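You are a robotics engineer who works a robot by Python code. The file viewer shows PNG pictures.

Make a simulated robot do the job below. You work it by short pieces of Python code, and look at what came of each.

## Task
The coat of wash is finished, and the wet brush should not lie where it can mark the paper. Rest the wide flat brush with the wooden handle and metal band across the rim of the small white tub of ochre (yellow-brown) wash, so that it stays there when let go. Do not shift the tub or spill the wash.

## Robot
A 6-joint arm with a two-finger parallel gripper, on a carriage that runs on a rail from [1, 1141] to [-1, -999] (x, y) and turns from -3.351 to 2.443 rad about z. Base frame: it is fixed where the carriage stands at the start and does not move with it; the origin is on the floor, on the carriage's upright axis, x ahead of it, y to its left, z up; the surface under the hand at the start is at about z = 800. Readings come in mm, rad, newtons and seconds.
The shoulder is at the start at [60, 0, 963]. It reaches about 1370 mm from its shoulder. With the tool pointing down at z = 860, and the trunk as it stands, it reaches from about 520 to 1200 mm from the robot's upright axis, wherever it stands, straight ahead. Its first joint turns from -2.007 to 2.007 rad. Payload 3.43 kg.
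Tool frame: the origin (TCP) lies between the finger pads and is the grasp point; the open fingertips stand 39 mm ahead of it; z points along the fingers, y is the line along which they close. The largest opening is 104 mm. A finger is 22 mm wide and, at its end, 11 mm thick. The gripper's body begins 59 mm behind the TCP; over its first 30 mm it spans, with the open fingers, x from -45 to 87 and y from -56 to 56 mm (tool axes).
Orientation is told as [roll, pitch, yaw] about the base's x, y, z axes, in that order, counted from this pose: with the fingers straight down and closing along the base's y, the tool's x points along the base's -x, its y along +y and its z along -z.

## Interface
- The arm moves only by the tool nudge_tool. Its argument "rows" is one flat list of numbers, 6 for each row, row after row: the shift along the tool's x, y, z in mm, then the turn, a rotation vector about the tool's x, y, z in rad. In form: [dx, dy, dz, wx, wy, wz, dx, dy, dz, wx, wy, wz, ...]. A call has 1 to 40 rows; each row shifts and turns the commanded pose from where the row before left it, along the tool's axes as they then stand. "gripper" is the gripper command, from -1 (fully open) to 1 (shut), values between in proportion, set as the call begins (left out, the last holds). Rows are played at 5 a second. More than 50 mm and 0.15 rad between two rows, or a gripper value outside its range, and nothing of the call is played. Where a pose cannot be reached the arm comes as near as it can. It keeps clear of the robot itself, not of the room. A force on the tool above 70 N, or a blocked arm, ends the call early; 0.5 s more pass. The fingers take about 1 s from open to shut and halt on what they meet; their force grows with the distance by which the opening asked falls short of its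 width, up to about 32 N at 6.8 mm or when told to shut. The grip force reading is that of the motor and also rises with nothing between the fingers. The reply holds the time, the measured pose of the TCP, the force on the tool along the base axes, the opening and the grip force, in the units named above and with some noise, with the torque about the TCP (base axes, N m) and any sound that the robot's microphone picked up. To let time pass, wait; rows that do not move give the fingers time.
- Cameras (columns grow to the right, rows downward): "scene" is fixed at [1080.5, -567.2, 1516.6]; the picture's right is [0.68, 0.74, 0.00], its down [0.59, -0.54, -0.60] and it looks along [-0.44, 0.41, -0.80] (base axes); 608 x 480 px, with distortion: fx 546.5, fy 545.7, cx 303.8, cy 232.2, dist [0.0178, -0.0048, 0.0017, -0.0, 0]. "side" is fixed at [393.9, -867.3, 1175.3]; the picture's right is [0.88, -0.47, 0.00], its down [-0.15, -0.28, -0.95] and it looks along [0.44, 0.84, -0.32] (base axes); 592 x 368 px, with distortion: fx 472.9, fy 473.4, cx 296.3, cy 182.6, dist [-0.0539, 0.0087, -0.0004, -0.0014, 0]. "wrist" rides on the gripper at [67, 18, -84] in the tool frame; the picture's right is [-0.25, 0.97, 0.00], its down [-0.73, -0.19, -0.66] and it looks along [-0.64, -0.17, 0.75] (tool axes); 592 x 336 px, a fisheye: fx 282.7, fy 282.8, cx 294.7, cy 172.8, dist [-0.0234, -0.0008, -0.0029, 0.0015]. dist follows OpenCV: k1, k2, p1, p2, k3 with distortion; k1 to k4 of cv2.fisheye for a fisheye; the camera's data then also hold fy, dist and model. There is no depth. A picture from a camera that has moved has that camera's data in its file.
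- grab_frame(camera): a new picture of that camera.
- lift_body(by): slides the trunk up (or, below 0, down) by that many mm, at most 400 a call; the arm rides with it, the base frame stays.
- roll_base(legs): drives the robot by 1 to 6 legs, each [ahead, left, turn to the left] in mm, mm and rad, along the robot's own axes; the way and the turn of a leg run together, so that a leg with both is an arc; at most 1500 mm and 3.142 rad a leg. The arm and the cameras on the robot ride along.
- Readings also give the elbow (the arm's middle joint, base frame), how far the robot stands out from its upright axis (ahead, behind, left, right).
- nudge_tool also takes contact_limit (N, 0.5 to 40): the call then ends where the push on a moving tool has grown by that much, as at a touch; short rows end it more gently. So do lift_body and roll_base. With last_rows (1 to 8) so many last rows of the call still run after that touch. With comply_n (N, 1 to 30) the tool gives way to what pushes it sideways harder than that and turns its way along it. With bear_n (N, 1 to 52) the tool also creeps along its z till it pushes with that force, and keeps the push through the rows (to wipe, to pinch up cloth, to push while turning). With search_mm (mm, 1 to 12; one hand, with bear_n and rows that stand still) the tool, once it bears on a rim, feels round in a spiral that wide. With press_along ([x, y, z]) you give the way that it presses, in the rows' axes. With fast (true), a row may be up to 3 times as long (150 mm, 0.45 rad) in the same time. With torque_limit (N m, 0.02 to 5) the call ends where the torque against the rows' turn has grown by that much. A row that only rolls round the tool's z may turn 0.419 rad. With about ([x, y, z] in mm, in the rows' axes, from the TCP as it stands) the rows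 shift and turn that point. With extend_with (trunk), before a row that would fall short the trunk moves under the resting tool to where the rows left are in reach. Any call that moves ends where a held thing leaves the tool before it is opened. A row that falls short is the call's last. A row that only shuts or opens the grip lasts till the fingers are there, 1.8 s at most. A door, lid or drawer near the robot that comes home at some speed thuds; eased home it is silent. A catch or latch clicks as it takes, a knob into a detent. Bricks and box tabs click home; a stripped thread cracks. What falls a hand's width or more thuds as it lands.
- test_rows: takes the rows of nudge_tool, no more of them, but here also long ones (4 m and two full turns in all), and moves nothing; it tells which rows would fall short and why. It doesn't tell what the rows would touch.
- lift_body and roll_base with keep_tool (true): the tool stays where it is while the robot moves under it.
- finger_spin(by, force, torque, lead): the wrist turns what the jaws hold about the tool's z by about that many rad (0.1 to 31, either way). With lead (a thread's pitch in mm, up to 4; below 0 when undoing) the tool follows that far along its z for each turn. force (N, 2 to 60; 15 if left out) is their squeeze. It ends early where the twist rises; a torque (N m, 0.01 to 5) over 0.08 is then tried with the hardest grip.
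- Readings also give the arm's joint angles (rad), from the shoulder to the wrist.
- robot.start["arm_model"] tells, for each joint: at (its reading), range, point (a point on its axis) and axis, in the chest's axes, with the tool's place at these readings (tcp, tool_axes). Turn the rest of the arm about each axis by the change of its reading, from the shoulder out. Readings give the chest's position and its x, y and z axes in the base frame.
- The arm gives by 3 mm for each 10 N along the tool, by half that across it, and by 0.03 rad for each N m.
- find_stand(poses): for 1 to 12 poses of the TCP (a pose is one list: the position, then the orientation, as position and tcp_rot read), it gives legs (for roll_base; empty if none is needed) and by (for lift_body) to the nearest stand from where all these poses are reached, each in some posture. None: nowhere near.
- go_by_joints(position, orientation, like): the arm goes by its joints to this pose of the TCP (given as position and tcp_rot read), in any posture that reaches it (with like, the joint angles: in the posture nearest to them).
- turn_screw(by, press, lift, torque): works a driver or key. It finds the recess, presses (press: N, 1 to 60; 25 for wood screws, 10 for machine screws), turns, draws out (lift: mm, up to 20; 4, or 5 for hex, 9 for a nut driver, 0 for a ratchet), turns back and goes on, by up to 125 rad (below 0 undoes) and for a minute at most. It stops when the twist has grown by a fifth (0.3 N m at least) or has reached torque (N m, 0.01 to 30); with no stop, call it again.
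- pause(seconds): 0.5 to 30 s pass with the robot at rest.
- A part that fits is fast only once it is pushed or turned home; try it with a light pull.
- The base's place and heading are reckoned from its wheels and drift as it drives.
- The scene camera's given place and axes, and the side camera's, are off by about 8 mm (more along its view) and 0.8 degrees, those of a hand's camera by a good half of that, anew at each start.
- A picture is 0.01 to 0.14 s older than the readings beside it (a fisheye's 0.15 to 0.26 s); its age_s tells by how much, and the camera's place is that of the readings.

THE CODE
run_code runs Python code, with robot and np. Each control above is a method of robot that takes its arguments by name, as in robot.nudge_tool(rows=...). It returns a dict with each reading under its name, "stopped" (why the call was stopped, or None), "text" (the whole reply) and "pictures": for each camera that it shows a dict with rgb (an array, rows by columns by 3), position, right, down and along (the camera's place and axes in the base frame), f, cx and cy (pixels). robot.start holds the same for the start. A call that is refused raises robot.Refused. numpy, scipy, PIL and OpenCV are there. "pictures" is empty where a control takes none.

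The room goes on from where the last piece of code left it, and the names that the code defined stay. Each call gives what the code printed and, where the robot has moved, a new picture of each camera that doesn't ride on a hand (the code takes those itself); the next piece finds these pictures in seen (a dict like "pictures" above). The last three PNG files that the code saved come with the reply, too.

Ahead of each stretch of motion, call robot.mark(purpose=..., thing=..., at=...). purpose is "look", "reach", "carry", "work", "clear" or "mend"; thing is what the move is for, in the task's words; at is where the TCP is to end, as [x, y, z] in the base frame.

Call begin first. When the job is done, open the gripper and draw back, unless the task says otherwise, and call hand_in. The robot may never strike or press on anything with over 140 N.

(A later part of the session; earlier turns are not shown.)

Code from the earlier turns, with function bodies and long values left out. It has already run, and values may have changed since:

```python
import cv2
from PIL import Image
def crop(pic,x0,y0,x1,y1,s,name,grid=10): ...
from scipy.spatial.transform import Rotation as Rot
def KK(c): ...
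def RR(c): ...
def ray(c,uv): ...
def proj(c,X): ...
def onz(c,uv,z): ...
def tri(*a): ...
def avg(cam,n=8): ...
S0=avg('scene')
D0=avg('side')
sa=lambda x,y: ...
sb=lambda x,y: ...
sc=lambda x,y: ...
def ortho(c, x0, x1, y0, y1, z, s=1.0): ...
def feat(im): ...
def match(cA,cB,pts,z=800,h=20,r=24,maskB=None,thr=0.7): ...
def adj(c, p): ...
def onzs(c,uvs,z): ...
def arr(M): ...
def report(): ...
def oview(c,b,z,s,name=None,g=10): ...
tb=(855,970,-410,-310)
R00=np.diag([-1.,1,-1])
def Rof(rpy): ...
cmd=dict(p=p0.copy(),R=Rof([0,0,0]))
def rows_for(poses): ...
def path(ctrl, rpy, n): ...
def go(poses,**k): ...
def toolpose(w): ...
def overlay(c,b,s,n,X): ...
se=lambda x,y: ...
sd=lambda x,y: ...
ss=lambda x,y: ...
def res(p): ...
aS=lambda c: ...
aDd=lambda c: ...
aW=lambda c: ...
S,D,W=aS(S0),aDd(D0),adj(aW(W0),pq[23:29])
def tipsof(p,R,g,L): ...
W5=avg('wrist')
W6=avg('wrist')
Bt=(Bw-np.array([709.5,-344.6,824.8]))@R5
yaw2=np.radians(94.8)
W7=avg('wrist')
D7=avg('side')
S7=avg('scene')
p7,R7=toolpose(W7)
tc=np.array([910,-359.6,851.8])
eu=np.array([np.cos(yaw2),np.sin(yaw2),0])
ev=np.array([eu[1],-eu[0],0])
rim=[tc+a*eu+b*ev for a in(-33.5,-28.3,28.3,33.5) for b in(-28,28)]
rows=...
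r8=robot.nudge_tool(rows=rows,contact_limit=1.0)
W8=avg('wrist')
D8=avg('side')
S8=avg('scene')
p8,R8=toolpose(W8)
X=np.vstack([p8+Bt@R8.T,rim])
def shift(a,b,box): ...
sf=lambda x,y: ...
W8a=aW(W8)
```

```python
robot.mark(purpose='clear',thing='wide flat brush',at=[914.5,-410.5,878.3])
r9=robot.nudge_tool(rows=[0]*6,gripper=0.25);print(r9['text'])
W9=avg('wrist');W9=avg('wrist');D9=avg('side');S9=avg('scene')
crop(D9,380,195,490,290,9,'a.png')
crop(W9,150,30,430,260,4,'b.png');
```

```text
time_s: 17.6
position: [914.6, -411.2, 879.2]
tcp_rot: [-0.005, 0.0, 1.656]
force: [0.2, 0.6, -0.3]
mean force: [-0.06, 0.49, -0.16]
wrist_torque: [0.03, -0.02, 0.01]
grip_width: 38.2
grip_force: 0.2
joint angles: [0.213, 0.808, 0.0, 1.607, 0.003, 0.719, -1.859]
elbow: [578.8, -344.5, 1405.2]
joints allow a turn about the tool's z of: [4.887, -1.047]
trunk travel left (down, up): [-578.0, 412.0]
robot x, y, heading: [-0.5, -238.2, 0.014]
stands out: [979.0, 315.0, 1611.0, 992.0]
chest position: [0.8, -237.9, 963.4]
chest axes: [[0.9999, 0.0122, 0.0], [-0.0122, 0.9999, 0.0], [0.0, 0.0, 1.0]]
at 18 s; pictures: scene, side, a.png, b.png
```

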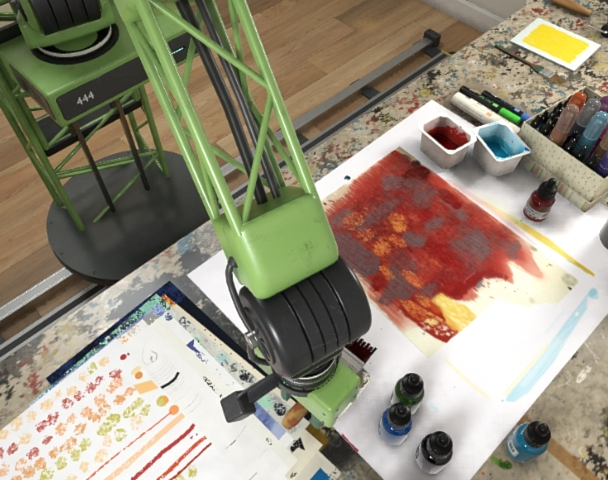

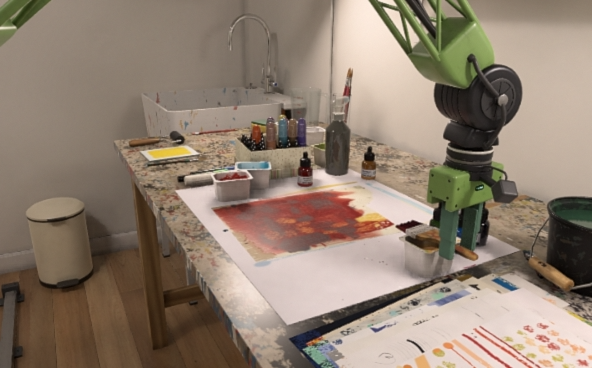

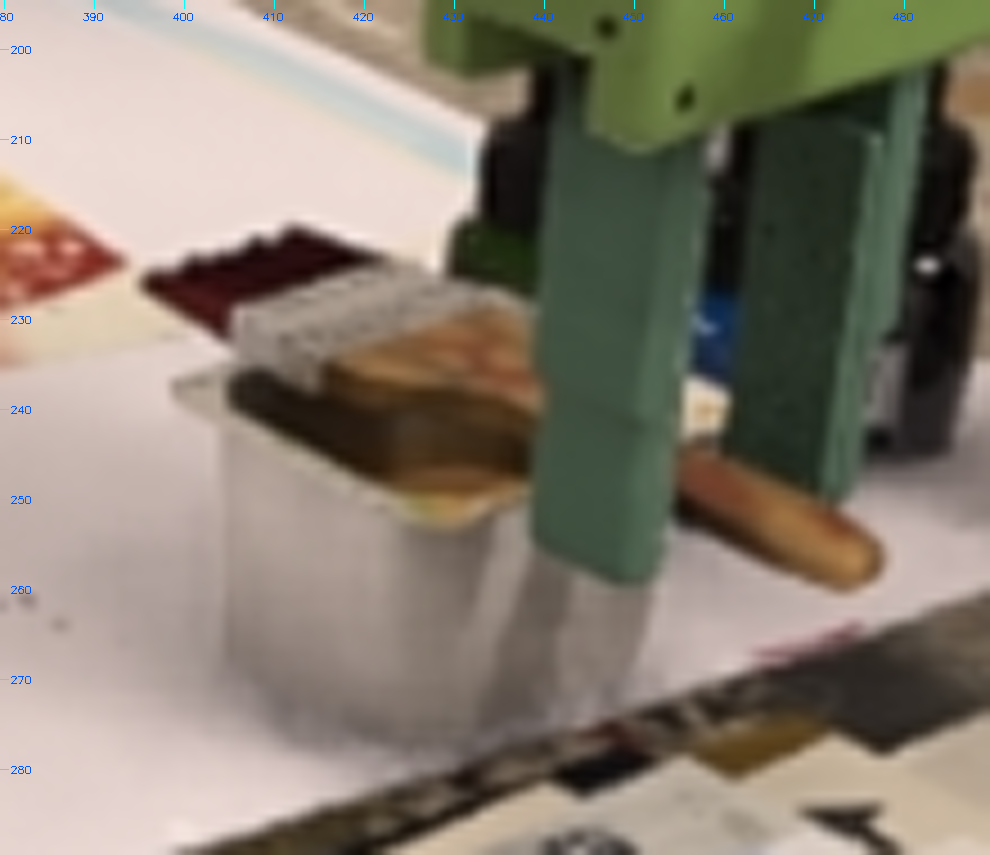

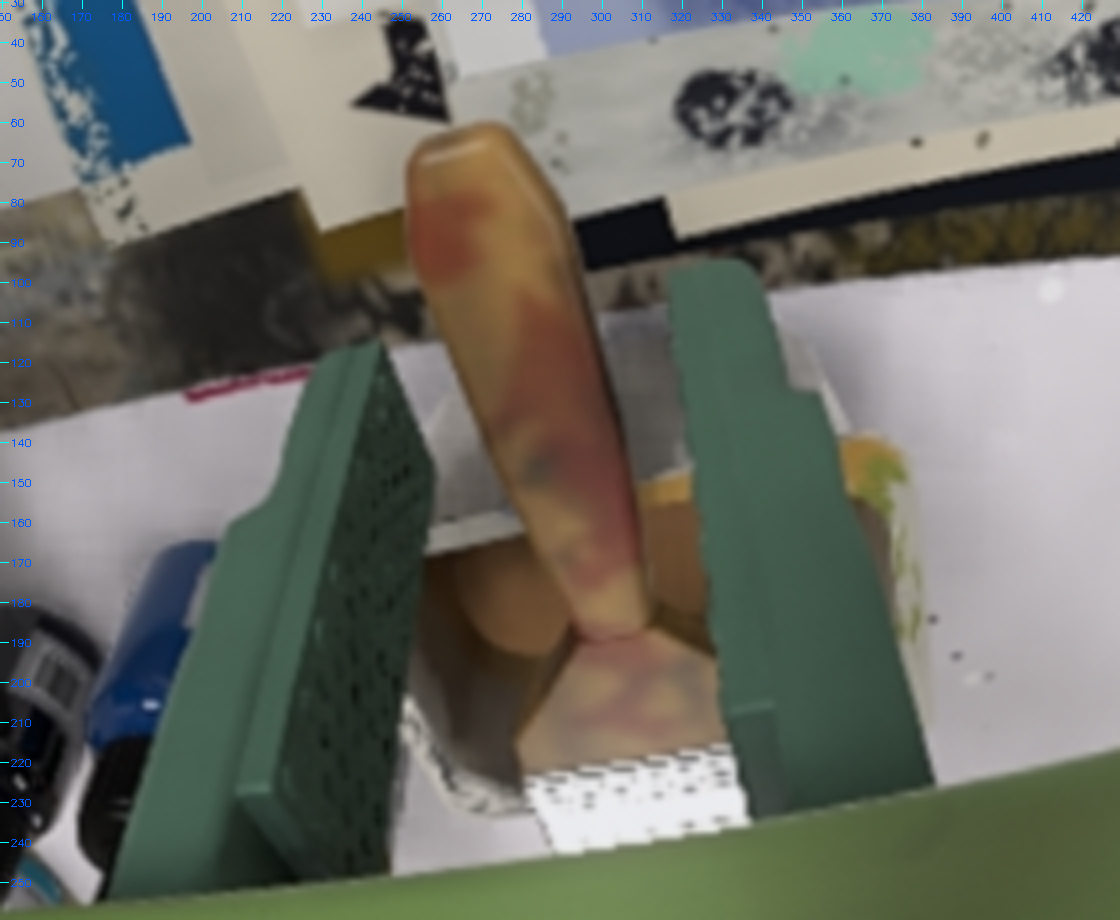

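```python
cmd['p']=np.array([914.5,-410.5,878.6]);cmd['R']=Rof([-0.003,0,1.656])
ps=path([[915,-416,965],[790,-385,1030]],[0,0,1.656],11)
t=robot.test_rows(rows=rows_for(ps));print(t['text'])
if 'would fall short: row' not in t['text']:
    robot.mark(purpose='clear',thing='wide flat brush',at=[790,-385,1030])
    r10=go(ps,gripper=-1)
    D10=avg('side');S10=avg('scene')
    Image.fromarray(np.hstack([crop(S0,260,310,400,450,4,'a.png',20),crop(S10,260,310,400,450,4,'a.png',20)])).save('a.png')
    Image.fromarray(np.hstack([crop(D0,380,195,490,290,5,'b.png',20),crop(D10,380,195,490,290,5,'b.png',20)])).save('b.png')
    Image.fromarray(np.clip(np.abs(S10['rgb'].astype(int)-S0['rgb'])*3,0,255).astype(np.uint8)).save('c.png')
    print('tub shift px',shift(S0,S10,(326,398,356,420)),'brush since release px',shift(D9,D10,(393,216,424,232)))
```

```text
every row is in reach
time_s: 20.2
position: [790.7, -385.2, 1026.5]
tcp_rot: [0.003, 0.002, 1.656]
force: [0.9, 0.4, -0.3]
wrist_torque: [0.01, 0.0, -0.01]
grip_width: 103.9
grip_force: 0.1
joint angles: [0.213, 0.529, 0.0, 1.831, -0.002, 0.782, -1.855]
elbow: [439.3, -314.6, 1534.3]
joints allow a turn about the tool's z of: [4.712, -1.047]
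trunk travel left (down, up): [-578.0, 412.0]
robot x, y, heading: [-0.6, -238.2, 0.014]
stands out: [856.0, 315.0, 1611.0, 992.0]
chest position: [0.8, -237.9, 963.4]
chest axes: [[0.9999, 0.0122, -0.0001], [-0.0122, 0.9999, 0.0], [0.0001, 0.0, 1.0]]
tub shift px (0.93, array([0.03, 0.15])) brush since release px (1.0, array([-0.02, -0.01]))
at 20 s; pictures: scene, side, a.png, b.png, c.png
```

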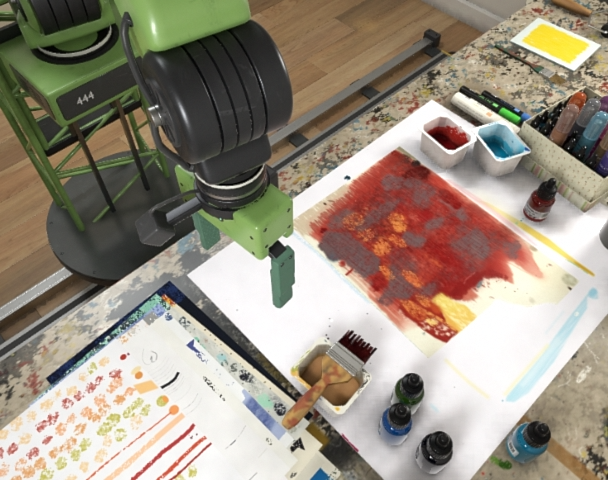

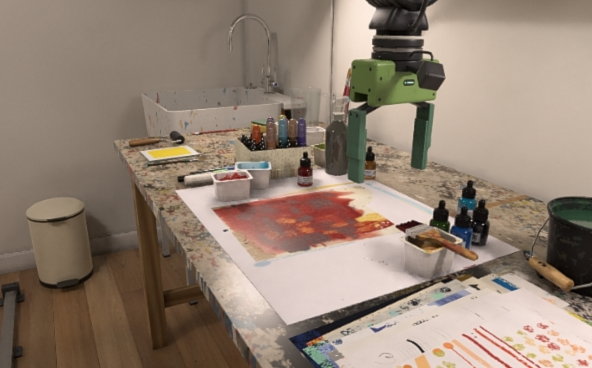

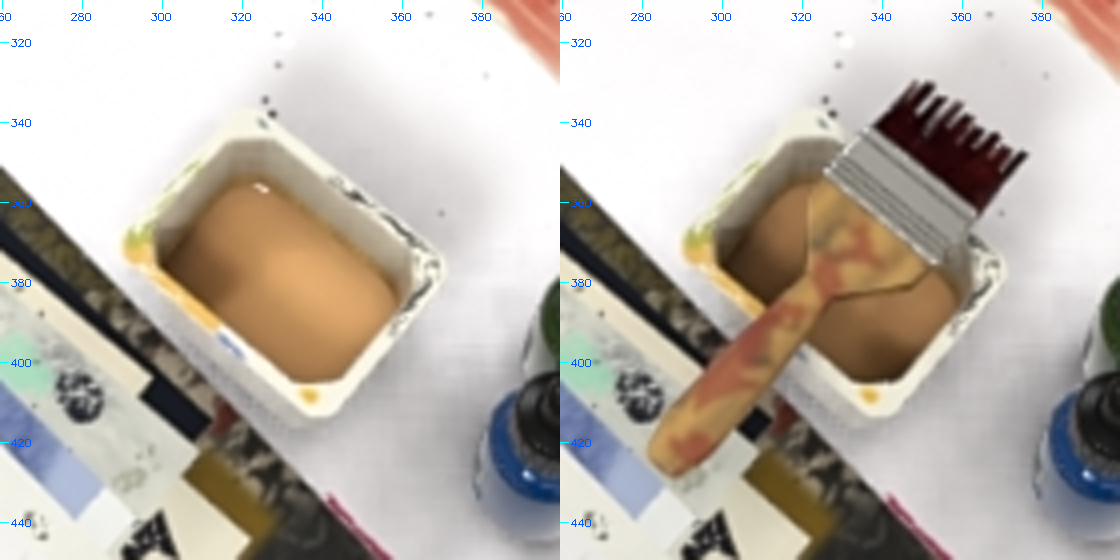

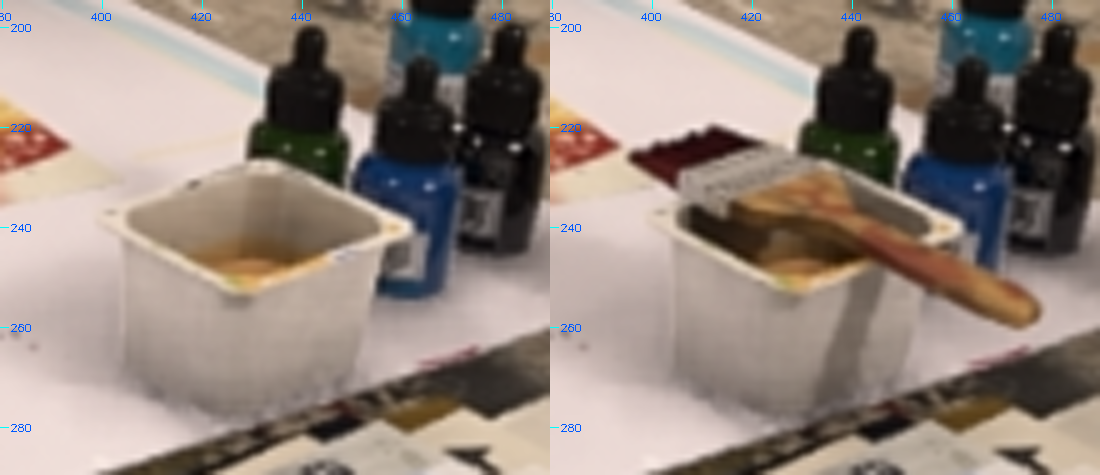

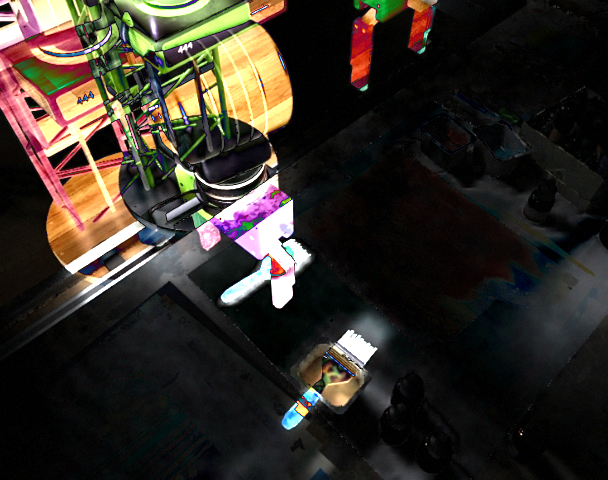

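Request:
hand_in()

```text
Handed in.
```

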